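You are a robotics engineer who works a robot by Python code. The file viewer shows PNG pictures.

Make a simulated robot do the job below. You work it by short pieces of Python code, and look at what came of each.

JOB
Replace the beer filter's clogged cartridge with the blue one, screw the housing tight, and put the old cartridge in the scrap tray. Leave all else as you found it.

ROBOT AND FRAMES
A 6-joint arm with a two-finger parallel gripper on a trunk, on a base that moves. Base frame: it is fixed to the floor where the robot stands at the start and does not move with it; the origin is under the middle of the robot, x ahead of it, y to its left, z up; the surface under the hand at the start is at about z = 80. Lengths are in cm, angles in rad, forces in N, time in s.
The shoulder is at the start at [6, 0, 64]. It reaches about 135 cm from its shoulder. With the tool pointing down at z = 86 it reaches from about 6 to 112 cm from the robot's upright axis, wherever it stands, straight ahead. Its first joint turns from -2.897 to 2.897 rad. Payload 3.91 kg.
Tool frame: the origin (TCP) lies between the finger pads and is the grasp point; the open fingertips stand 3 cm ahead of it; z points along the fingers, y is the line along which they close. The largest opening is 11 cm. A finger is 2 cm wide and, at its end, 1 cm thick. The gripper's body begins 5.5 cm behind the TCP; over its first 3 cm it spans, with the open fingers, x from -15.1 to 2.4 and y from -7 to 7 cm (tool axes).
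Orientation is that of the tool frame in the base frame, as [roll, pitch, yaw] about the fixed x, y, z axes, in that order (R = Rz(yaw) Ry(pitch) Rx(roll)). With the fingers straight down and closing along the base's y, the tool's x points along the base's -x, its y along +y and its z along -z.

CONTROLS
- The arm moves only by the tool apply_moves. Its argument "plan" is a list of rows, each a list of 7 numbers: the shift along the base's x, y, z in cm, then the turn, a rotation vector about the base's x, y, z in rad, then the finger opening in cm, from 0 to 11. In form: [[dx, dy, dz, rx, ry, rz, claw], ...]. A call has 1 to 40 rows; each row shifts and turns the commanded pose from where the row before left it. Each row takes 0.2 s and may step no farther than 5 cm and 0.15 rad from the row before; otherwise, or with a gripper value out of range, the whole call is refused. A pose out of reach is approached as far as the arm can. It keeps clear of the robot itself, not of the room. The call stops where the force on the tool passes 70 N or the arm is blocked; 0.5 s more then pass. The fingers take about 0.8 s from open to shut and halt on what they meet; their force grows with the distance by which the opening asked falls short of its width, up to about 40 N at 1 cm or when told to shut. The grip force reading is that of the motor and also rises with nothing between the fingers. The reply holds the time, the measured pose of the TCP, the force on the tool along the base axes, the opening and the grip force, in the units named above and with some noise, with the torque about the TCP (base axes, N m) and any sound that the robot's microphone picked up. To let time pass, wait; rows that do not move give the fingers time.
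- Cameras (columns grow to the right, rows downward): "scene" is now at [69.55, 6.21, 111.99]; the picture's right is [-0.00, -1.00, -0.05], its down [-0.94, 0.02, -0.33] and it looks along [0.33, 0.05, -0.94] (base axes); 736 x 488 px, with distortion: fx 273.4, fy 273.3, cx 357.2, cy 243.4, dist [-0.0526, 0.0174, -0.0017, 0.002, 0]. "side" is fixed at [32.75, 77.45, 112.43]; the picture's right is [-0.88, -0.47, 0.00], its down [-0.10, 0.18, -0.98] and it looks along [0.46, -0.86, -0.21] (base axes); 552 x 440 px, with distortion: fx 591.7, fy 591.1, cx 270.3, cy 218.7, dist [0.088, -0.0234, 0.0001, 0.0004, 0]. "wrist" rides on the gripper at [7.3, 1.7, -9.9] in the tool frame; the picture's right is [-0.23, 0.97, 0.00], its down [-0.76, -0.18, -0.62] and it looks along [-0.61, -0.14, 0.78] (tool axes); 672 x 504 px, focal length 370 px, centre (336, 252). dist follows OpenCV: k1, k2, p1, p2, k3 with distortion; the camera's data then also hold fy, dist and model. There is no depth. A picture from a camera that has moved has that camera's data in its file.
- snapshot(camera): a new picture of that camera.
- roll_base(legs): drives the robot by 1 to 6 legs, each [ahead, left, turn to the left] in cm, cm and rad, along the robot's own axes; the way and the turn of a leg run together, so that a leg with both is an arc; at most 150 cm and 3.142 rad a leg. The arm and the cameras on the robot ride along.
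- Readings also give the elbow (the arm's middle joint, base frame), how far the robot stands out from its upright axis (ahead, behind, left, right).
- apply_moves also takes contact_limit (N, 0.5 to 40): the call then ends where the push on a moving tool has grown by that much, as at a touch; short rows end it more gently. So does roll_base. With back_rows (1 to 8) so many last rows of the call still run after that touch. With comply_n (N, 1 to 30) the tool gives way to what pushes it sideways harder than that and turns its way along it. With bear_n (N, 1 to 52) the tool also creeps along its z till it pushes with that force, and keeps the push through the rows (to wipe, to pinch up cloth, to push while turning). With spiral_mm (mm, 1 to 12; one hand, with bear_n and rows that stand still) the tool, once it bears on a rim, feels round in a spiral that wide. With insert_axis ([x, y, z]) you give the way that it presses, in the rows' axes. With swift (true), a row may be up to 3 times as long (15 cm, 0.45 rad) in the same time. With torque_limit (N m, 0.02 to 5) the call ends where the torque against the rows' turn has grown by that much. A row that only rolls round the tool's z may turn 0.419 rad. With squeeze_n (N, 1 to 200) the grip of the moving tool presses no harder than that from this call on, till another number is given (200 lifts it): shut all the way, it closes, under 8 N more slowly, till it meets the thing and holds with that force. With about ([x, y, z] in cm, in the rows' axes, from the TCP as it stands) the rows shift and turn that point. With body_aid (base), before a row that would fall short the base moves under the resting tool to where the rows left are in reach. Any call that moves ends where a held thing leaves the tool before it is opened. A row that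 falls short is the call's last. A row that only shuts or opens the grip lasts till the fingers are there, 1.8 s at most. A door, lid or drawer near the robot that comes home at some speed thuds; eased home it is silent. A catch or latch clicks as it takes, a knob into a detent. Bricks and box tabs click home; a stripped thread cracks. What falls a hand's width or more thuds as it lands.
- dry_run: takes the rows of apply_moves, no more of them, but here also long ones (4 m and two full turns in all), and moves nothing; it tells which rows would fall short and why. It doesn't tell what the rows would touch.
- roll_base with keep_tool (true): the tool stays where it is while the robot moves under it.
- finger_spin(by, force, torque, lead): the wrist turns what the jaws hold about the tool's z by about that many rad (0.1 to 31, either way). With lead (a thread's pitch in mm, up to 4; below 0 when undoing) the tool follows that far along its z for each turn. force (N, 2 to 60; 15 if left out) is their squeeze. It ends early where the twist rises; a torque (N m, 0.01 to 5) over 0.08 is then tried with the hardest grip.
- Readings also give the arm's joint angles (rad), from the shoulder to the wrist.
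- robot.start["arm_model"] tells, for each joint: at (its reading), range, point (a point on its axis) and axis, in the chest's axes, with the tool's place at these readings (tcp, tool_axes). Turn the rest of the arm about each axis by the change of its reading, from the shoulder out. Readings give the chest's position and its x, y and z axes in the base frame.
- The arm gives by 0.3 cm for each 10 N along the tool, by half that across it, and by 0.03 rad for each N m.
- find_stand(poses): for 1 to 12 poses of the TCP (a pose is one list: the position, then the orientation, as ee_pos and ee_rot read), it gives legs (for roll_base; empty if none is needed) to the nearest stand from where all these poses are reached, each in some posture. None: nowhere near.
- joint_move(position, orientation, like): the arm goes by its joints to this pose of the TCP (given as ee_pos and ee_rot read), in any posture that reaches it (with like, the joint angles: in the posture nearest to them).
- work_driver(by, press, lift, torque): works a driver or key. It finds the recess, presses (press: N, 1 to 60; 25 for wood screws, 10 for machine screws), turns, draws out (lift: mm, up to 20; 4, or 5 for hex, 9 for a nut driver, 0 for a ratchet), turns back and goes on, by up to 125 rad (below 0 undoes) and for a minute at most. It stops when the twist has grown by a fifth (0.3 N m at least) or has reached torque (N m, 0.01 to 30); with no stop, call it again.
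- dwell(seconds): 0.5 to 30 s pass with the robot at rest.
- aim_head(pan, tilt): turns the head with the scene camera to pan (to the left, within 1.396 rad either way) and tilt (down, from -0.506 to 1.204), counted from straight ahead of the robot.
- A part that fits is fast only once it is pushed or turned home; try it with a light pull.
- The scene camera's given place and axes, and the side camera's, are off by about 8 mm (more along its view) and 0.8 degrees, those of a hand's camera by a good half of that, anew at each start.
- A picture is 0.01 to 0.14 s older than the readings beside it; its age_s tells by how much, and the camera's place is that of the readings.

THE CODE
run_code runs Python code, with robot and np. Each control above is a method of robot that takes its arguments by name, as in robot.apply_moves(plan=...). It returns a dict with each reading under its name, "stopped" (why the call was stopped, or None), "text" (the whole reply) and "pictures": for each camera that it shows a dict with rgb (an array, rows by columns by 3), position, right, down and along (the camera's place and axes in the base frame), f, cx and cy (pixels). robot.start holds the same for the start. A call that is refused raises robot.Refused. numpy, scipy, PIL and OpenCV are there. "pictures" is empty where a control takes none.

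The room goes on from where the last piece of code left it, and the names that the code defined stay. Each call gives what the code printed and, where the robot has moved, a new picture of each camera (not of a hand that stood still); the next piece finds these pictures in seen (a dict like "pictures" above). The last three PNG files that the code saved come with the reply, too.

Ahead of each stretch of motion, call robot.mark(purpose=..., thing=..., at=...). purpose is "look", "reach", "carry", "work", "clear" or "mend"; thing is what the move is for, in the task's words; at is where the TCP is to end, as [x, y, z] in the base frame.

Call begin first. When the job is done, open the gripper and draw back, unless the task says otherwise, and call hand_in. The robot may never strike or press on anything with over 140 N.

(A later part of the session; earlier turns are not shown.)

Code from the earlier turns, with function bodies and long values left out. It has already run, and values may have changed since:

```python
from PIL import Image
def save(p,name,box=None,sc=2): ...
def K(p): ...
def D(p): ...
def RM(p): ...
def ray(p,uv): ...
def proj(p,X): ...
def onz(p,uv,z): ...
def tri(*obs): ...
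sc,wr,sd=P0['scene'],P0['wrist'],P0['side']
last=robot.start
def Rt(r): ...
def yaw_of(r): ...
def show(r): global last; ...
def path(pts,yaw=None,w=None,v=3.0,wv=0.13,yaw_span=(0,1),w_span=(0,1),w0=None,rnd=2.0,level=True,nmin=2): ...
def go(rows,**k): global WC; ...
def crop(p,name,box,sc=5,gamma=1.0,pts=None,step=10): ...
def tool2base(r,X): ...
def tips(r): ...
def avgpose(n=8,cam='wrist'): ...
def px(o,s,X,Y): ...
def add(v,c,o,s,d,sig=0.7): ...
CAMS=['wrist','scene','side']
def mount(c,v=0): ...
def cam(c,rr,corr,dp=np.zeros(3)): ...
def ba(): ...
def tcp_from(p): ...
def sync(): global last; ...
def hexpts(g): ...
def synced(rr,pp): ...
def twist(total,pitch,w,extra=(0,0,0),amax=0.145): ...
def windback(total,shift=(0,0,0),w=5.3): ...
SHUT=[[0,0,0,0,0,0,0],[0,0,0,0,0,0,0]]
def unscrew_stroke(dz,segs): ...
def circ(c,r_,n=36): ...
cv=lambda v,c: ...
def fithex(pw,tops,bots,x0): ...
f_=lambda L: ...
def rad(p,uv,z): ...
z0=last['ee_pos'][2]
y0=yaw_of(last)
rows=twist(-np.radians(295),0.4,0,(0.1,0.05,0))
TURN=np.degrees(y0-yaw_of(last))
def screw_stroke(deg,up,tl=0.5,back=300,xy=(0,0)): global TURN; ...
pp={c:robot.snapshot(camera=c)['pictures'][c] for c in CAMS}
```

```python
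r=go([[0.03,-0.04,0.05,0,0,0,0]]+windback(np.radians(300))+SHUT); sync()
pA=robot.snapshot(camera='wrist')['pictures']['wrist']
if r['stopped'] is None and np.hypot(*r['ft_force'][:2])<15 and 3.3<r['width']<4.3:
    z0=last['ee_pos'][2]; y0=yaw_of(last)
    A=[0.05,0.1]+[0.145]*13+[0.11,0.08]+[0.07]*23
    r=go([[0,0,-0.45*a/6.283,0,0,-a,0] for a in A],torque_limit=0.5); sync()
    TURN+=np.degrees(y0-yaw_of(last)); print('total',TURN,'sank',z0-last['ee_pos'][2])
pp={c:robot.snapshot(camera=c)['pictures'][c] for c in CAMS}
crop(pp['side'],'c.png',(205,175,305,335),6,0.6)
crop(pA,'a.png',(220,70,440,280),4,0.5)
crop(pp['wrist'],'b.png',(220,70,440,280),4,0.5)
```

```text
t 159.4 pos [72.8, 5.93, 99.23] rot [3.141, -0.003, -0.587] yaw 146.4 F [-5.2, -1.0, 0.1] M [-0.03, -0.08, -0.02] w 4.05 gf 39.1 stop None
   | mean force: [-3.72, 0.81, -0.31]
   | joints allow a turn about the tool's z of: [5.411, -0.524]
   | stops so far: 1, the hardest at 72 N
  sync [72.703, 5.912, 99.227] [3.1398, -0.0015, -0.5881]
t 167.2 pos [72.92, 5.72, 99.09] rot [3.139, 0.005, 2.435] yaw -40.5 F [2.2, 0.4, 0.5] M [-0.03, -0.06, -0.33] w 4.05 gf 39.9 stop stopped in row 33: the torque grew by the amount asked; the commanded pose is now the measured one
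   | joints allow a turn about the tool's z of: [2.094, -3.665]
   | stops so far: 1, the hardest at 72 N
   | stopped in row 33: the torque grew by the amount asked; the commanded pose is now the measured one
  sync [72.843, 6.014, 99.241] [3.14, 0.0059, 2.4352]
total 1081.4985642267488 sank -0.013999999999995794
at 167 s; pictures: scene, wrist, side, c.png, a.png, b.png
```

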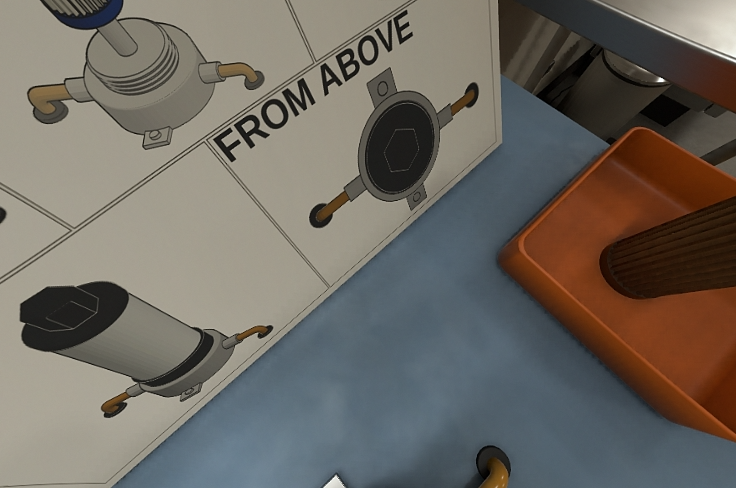

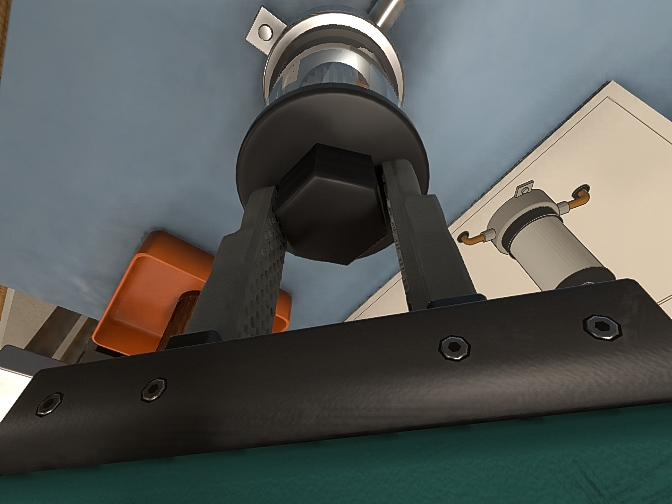

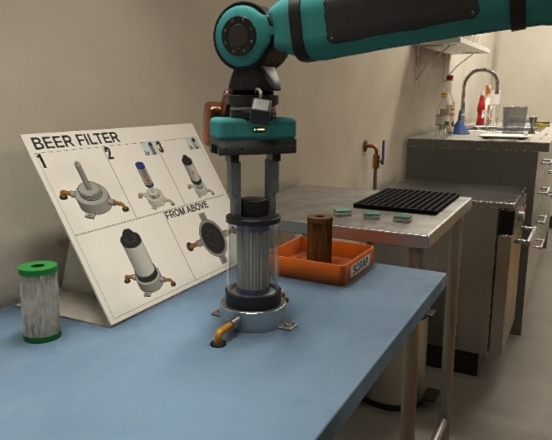

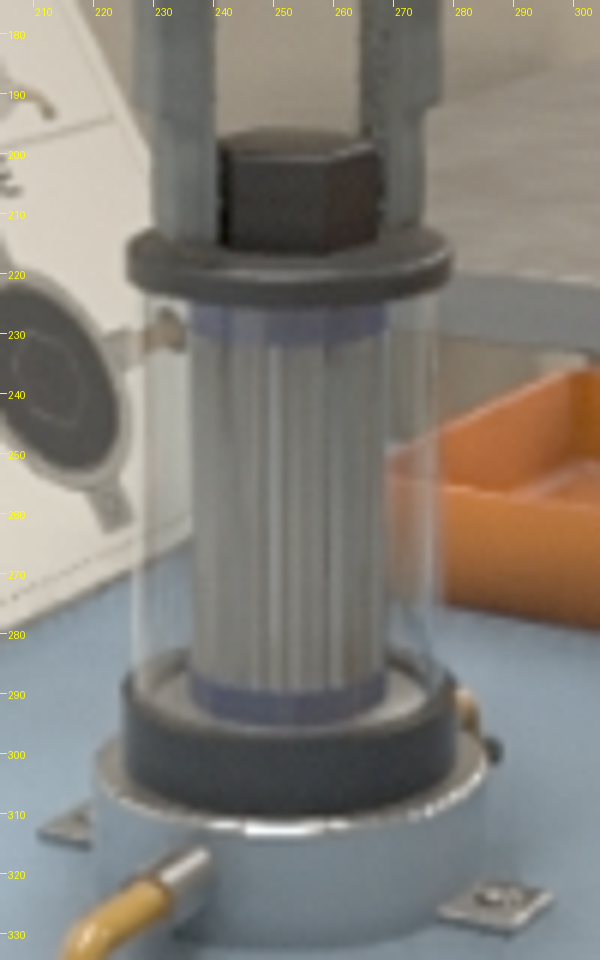

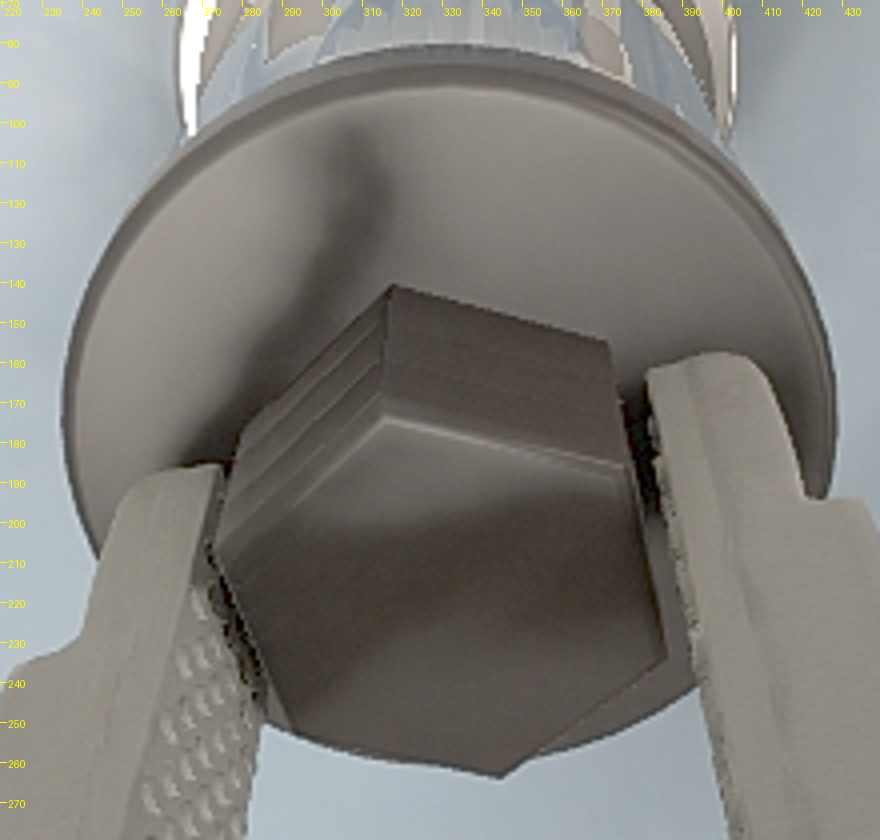

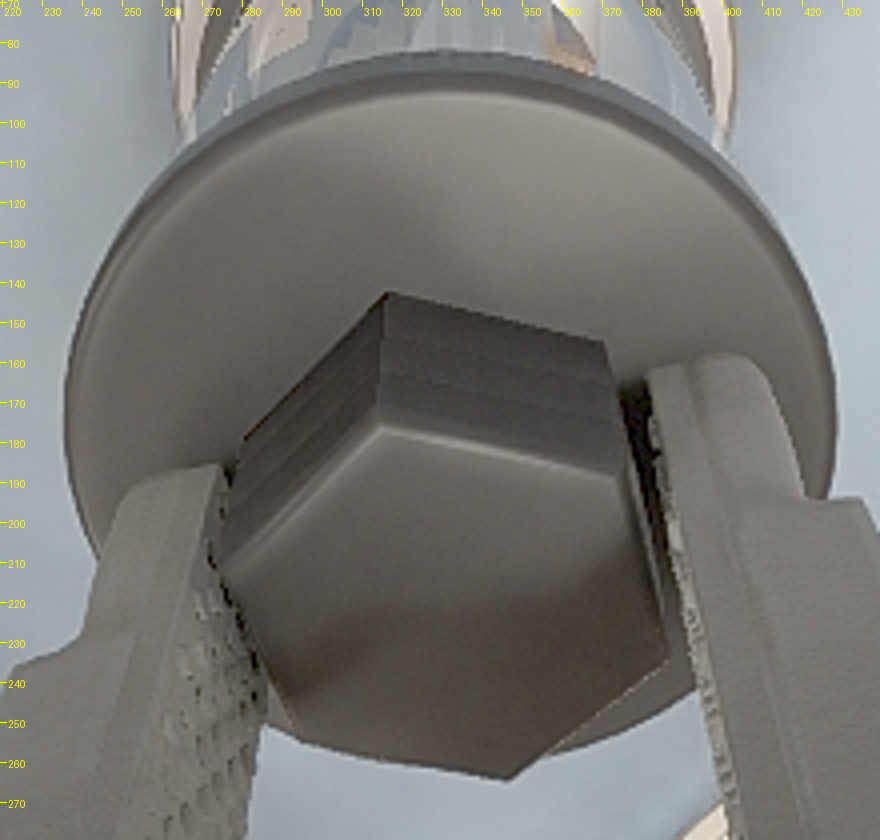

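```python
y0=yaw_of(last)
for i in range(4):
    r=go([[0,0,0,0,0,-0.015,0]]*2+[[0,0,0,0,0,0,0]],torque_limit=1.3)
    print('   turned %.1f deg'%np.degrees(y0-yaw_of(last)))
    if r['stopped'] or r['moment'][2]>0.7: break
sync()
pp={c:robot.snapshot(camera=c)['pictures'][c] for c in CAMS}
crop(pp['wrist'],'b.png',(220,70,440,280),4,0.5)
```

```text
t 168.0 pos [72.92, 5.72, 99.09] rot [3.139, 0.005, 2.435] yaw -40.5 F [1.1, 0.6, 0.7] M [0.0, -0.04, 0.35] w 4.05 gf 39.6 stop None
   | joints allow a turn about the tool's z of: [2.094, -3.665]
   | stops so far: 1, the hardest at 72 N
   turned 0.0 deg
t 168.8 pos [72.92, 5.72, 99.09] rot [3.139, 0.003, 2.426] yaw -41.0 F [-0.8, 2.6, 1.0] M [0.01, -0.05, 1.03] w 4.05 gf 39.2 stop None
   | joints allow a turn about the tool's z of: [2.094, -3.84]
   | stops so far: 1, the hardest at 72 N
   turned 0.5 deg
  sync [72.855, 6.087, 99.047] [3.1401, 0.004, 2.4247]
at 169 s; pictures: scene, wrist, side, b.png
```

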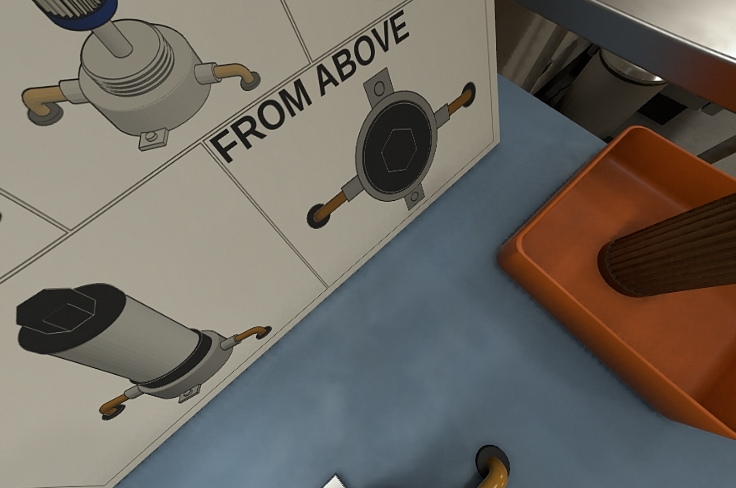

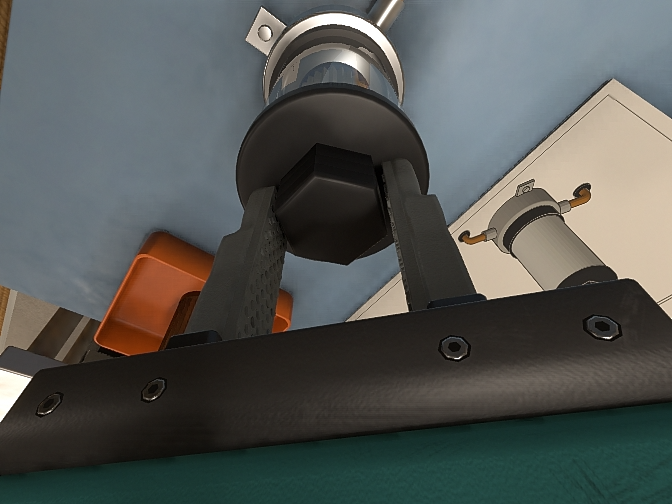

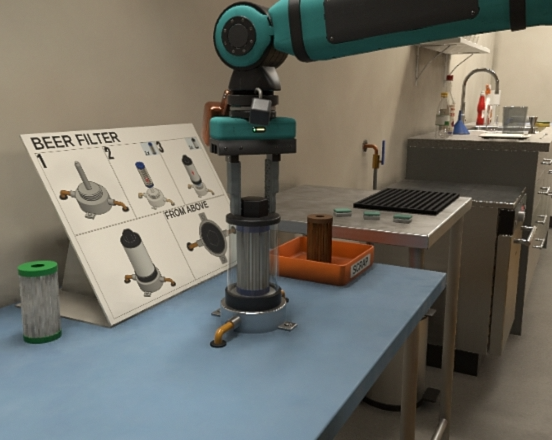

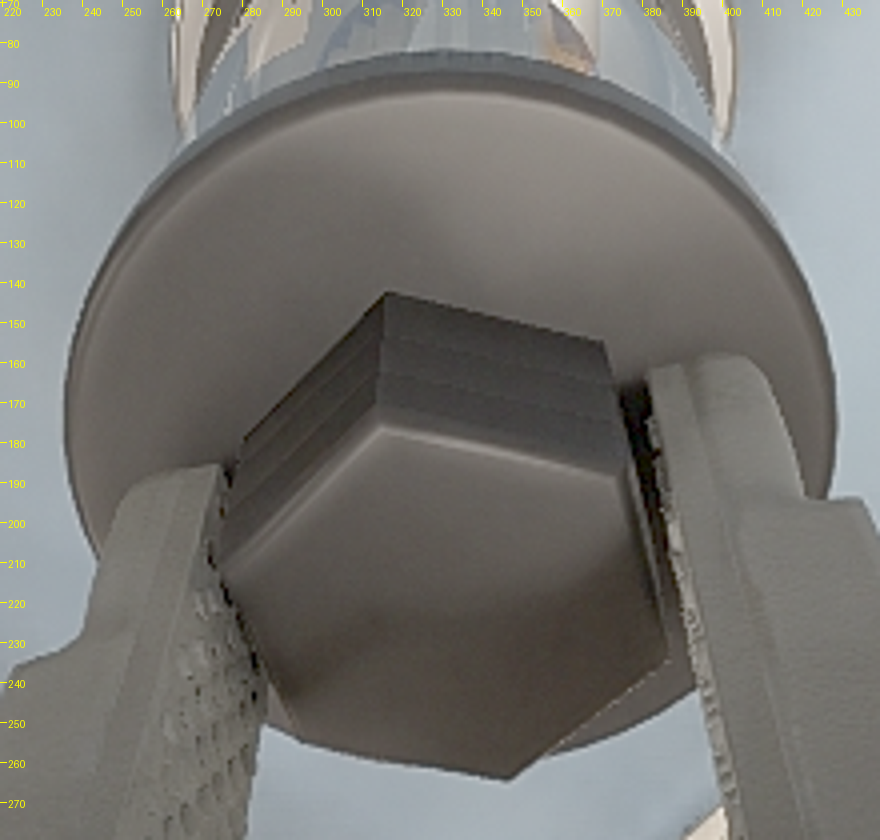

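```python
robot.mark(purpose='clear',thing='filter housing',at=[58,6,110])
r=go([[0,0,0,0,0,0,7.0]]); sync()
x,y,z=last['ee_pos']
r=go(path([[x,y,107],[58,6,110]],w=11,w_span=(0.15,0.6),v=3,rnd=4,level=False)); sync()
pp={c:robot.snapshot(camera=c)['pictures'][c] for c in CAMS}
crop(pp['side'],'a.png',(200,180,400,360),5,0.7)
d=np.abs(pp['side']['rgb'].astype(int)-sd['rgb']).sum(2); Image.fromarray(np.clip(d*2,0,255).astype(np.uint8)).resize((1104,880)).save('b.png')
```

```text
t 169.3 pos [73.18, 5.71, 99.07] rot [3.141, 0.007, 2.395] yaw -42.8 F [-0.3, -0.3, 0.6] M [0.01, 0.0, -0.05] w 7.04 gf 0.1 stop None
   | mean force: [-0.6, 0.09, 0.14]
   | joints allow a turn about the tool's z of: [2.094, -3.84]
   | stops so far: 1, the hardest at 72 N
  sync [73.128, 5.897, 98.92] [3.1402, 0.0058, 2.3955]
t 171.8 pos [57.64, 5.84, 110.0] rot [-3.141, 0.005, 2.39] yaw -43.1 F [-0.9, 0.5, -0.1] M [-0.02, 0.0, -0.05] w 10.95 gf 0.1 stop None
   | joints allow a turn about the tool's z of: [2.094, -3.84]
   | stops so far: 1, the hardest at 72 N
  sync [57.647, 5.891, 109.851] [3.1384, 0.005, 2.3897]
at 172 s; pictures: scene, wrist, side, a.png, b.png
```

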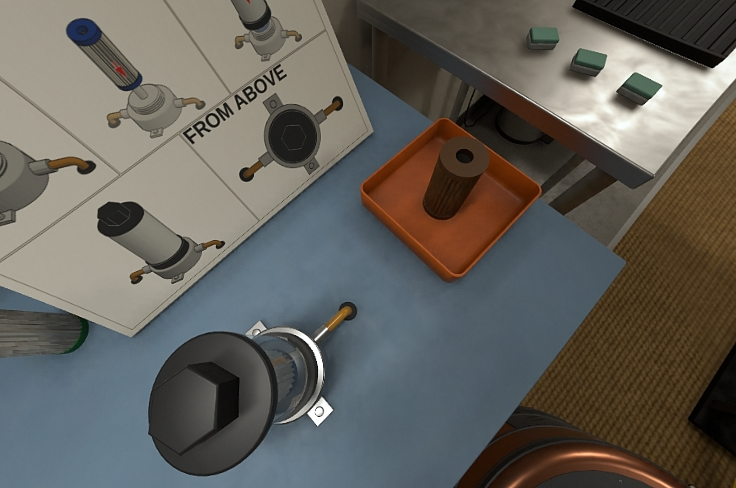

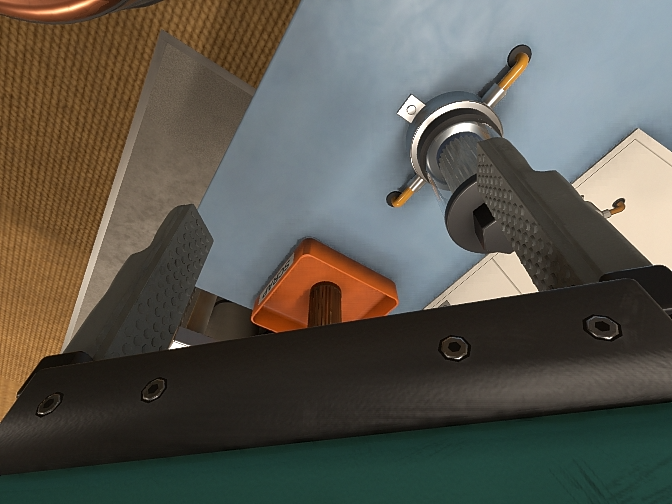

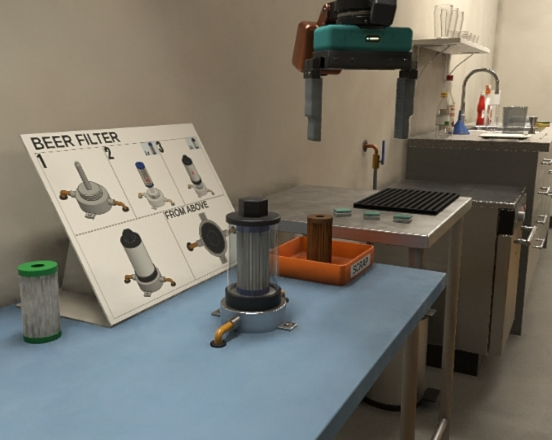

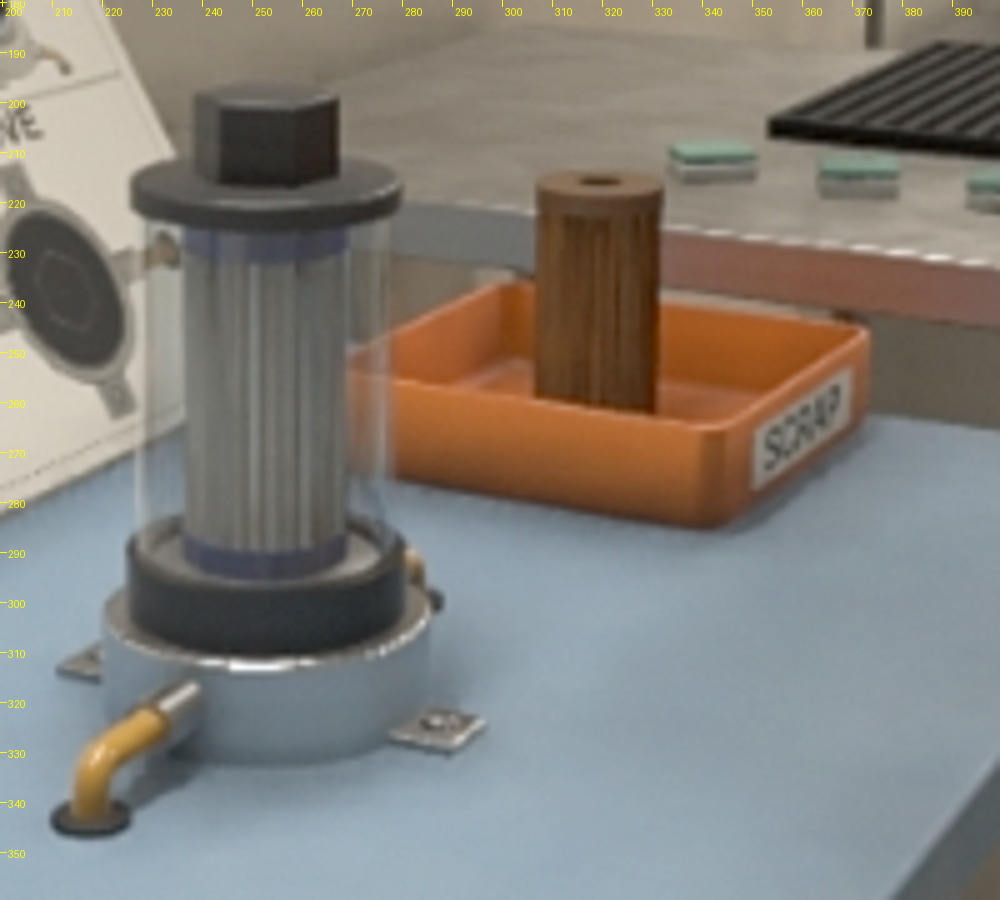

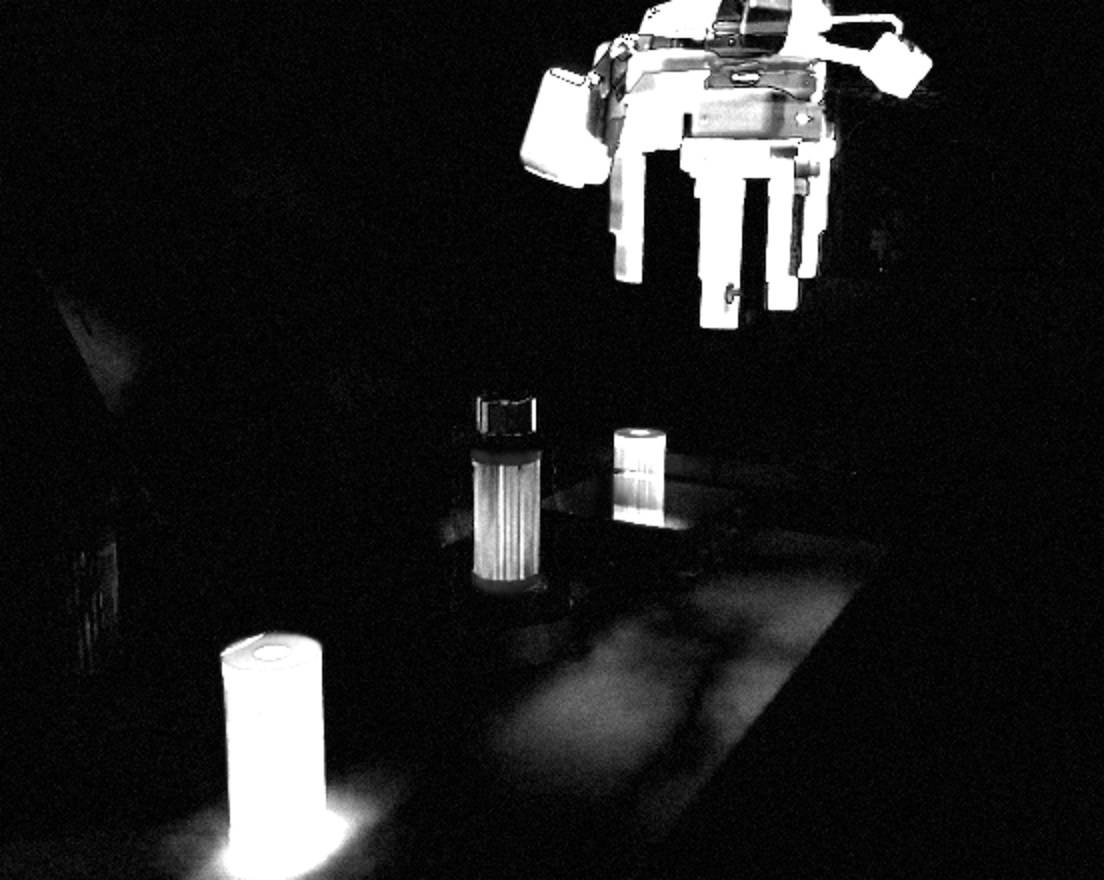

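Request:
hand_in()

```text
Handed in.
```

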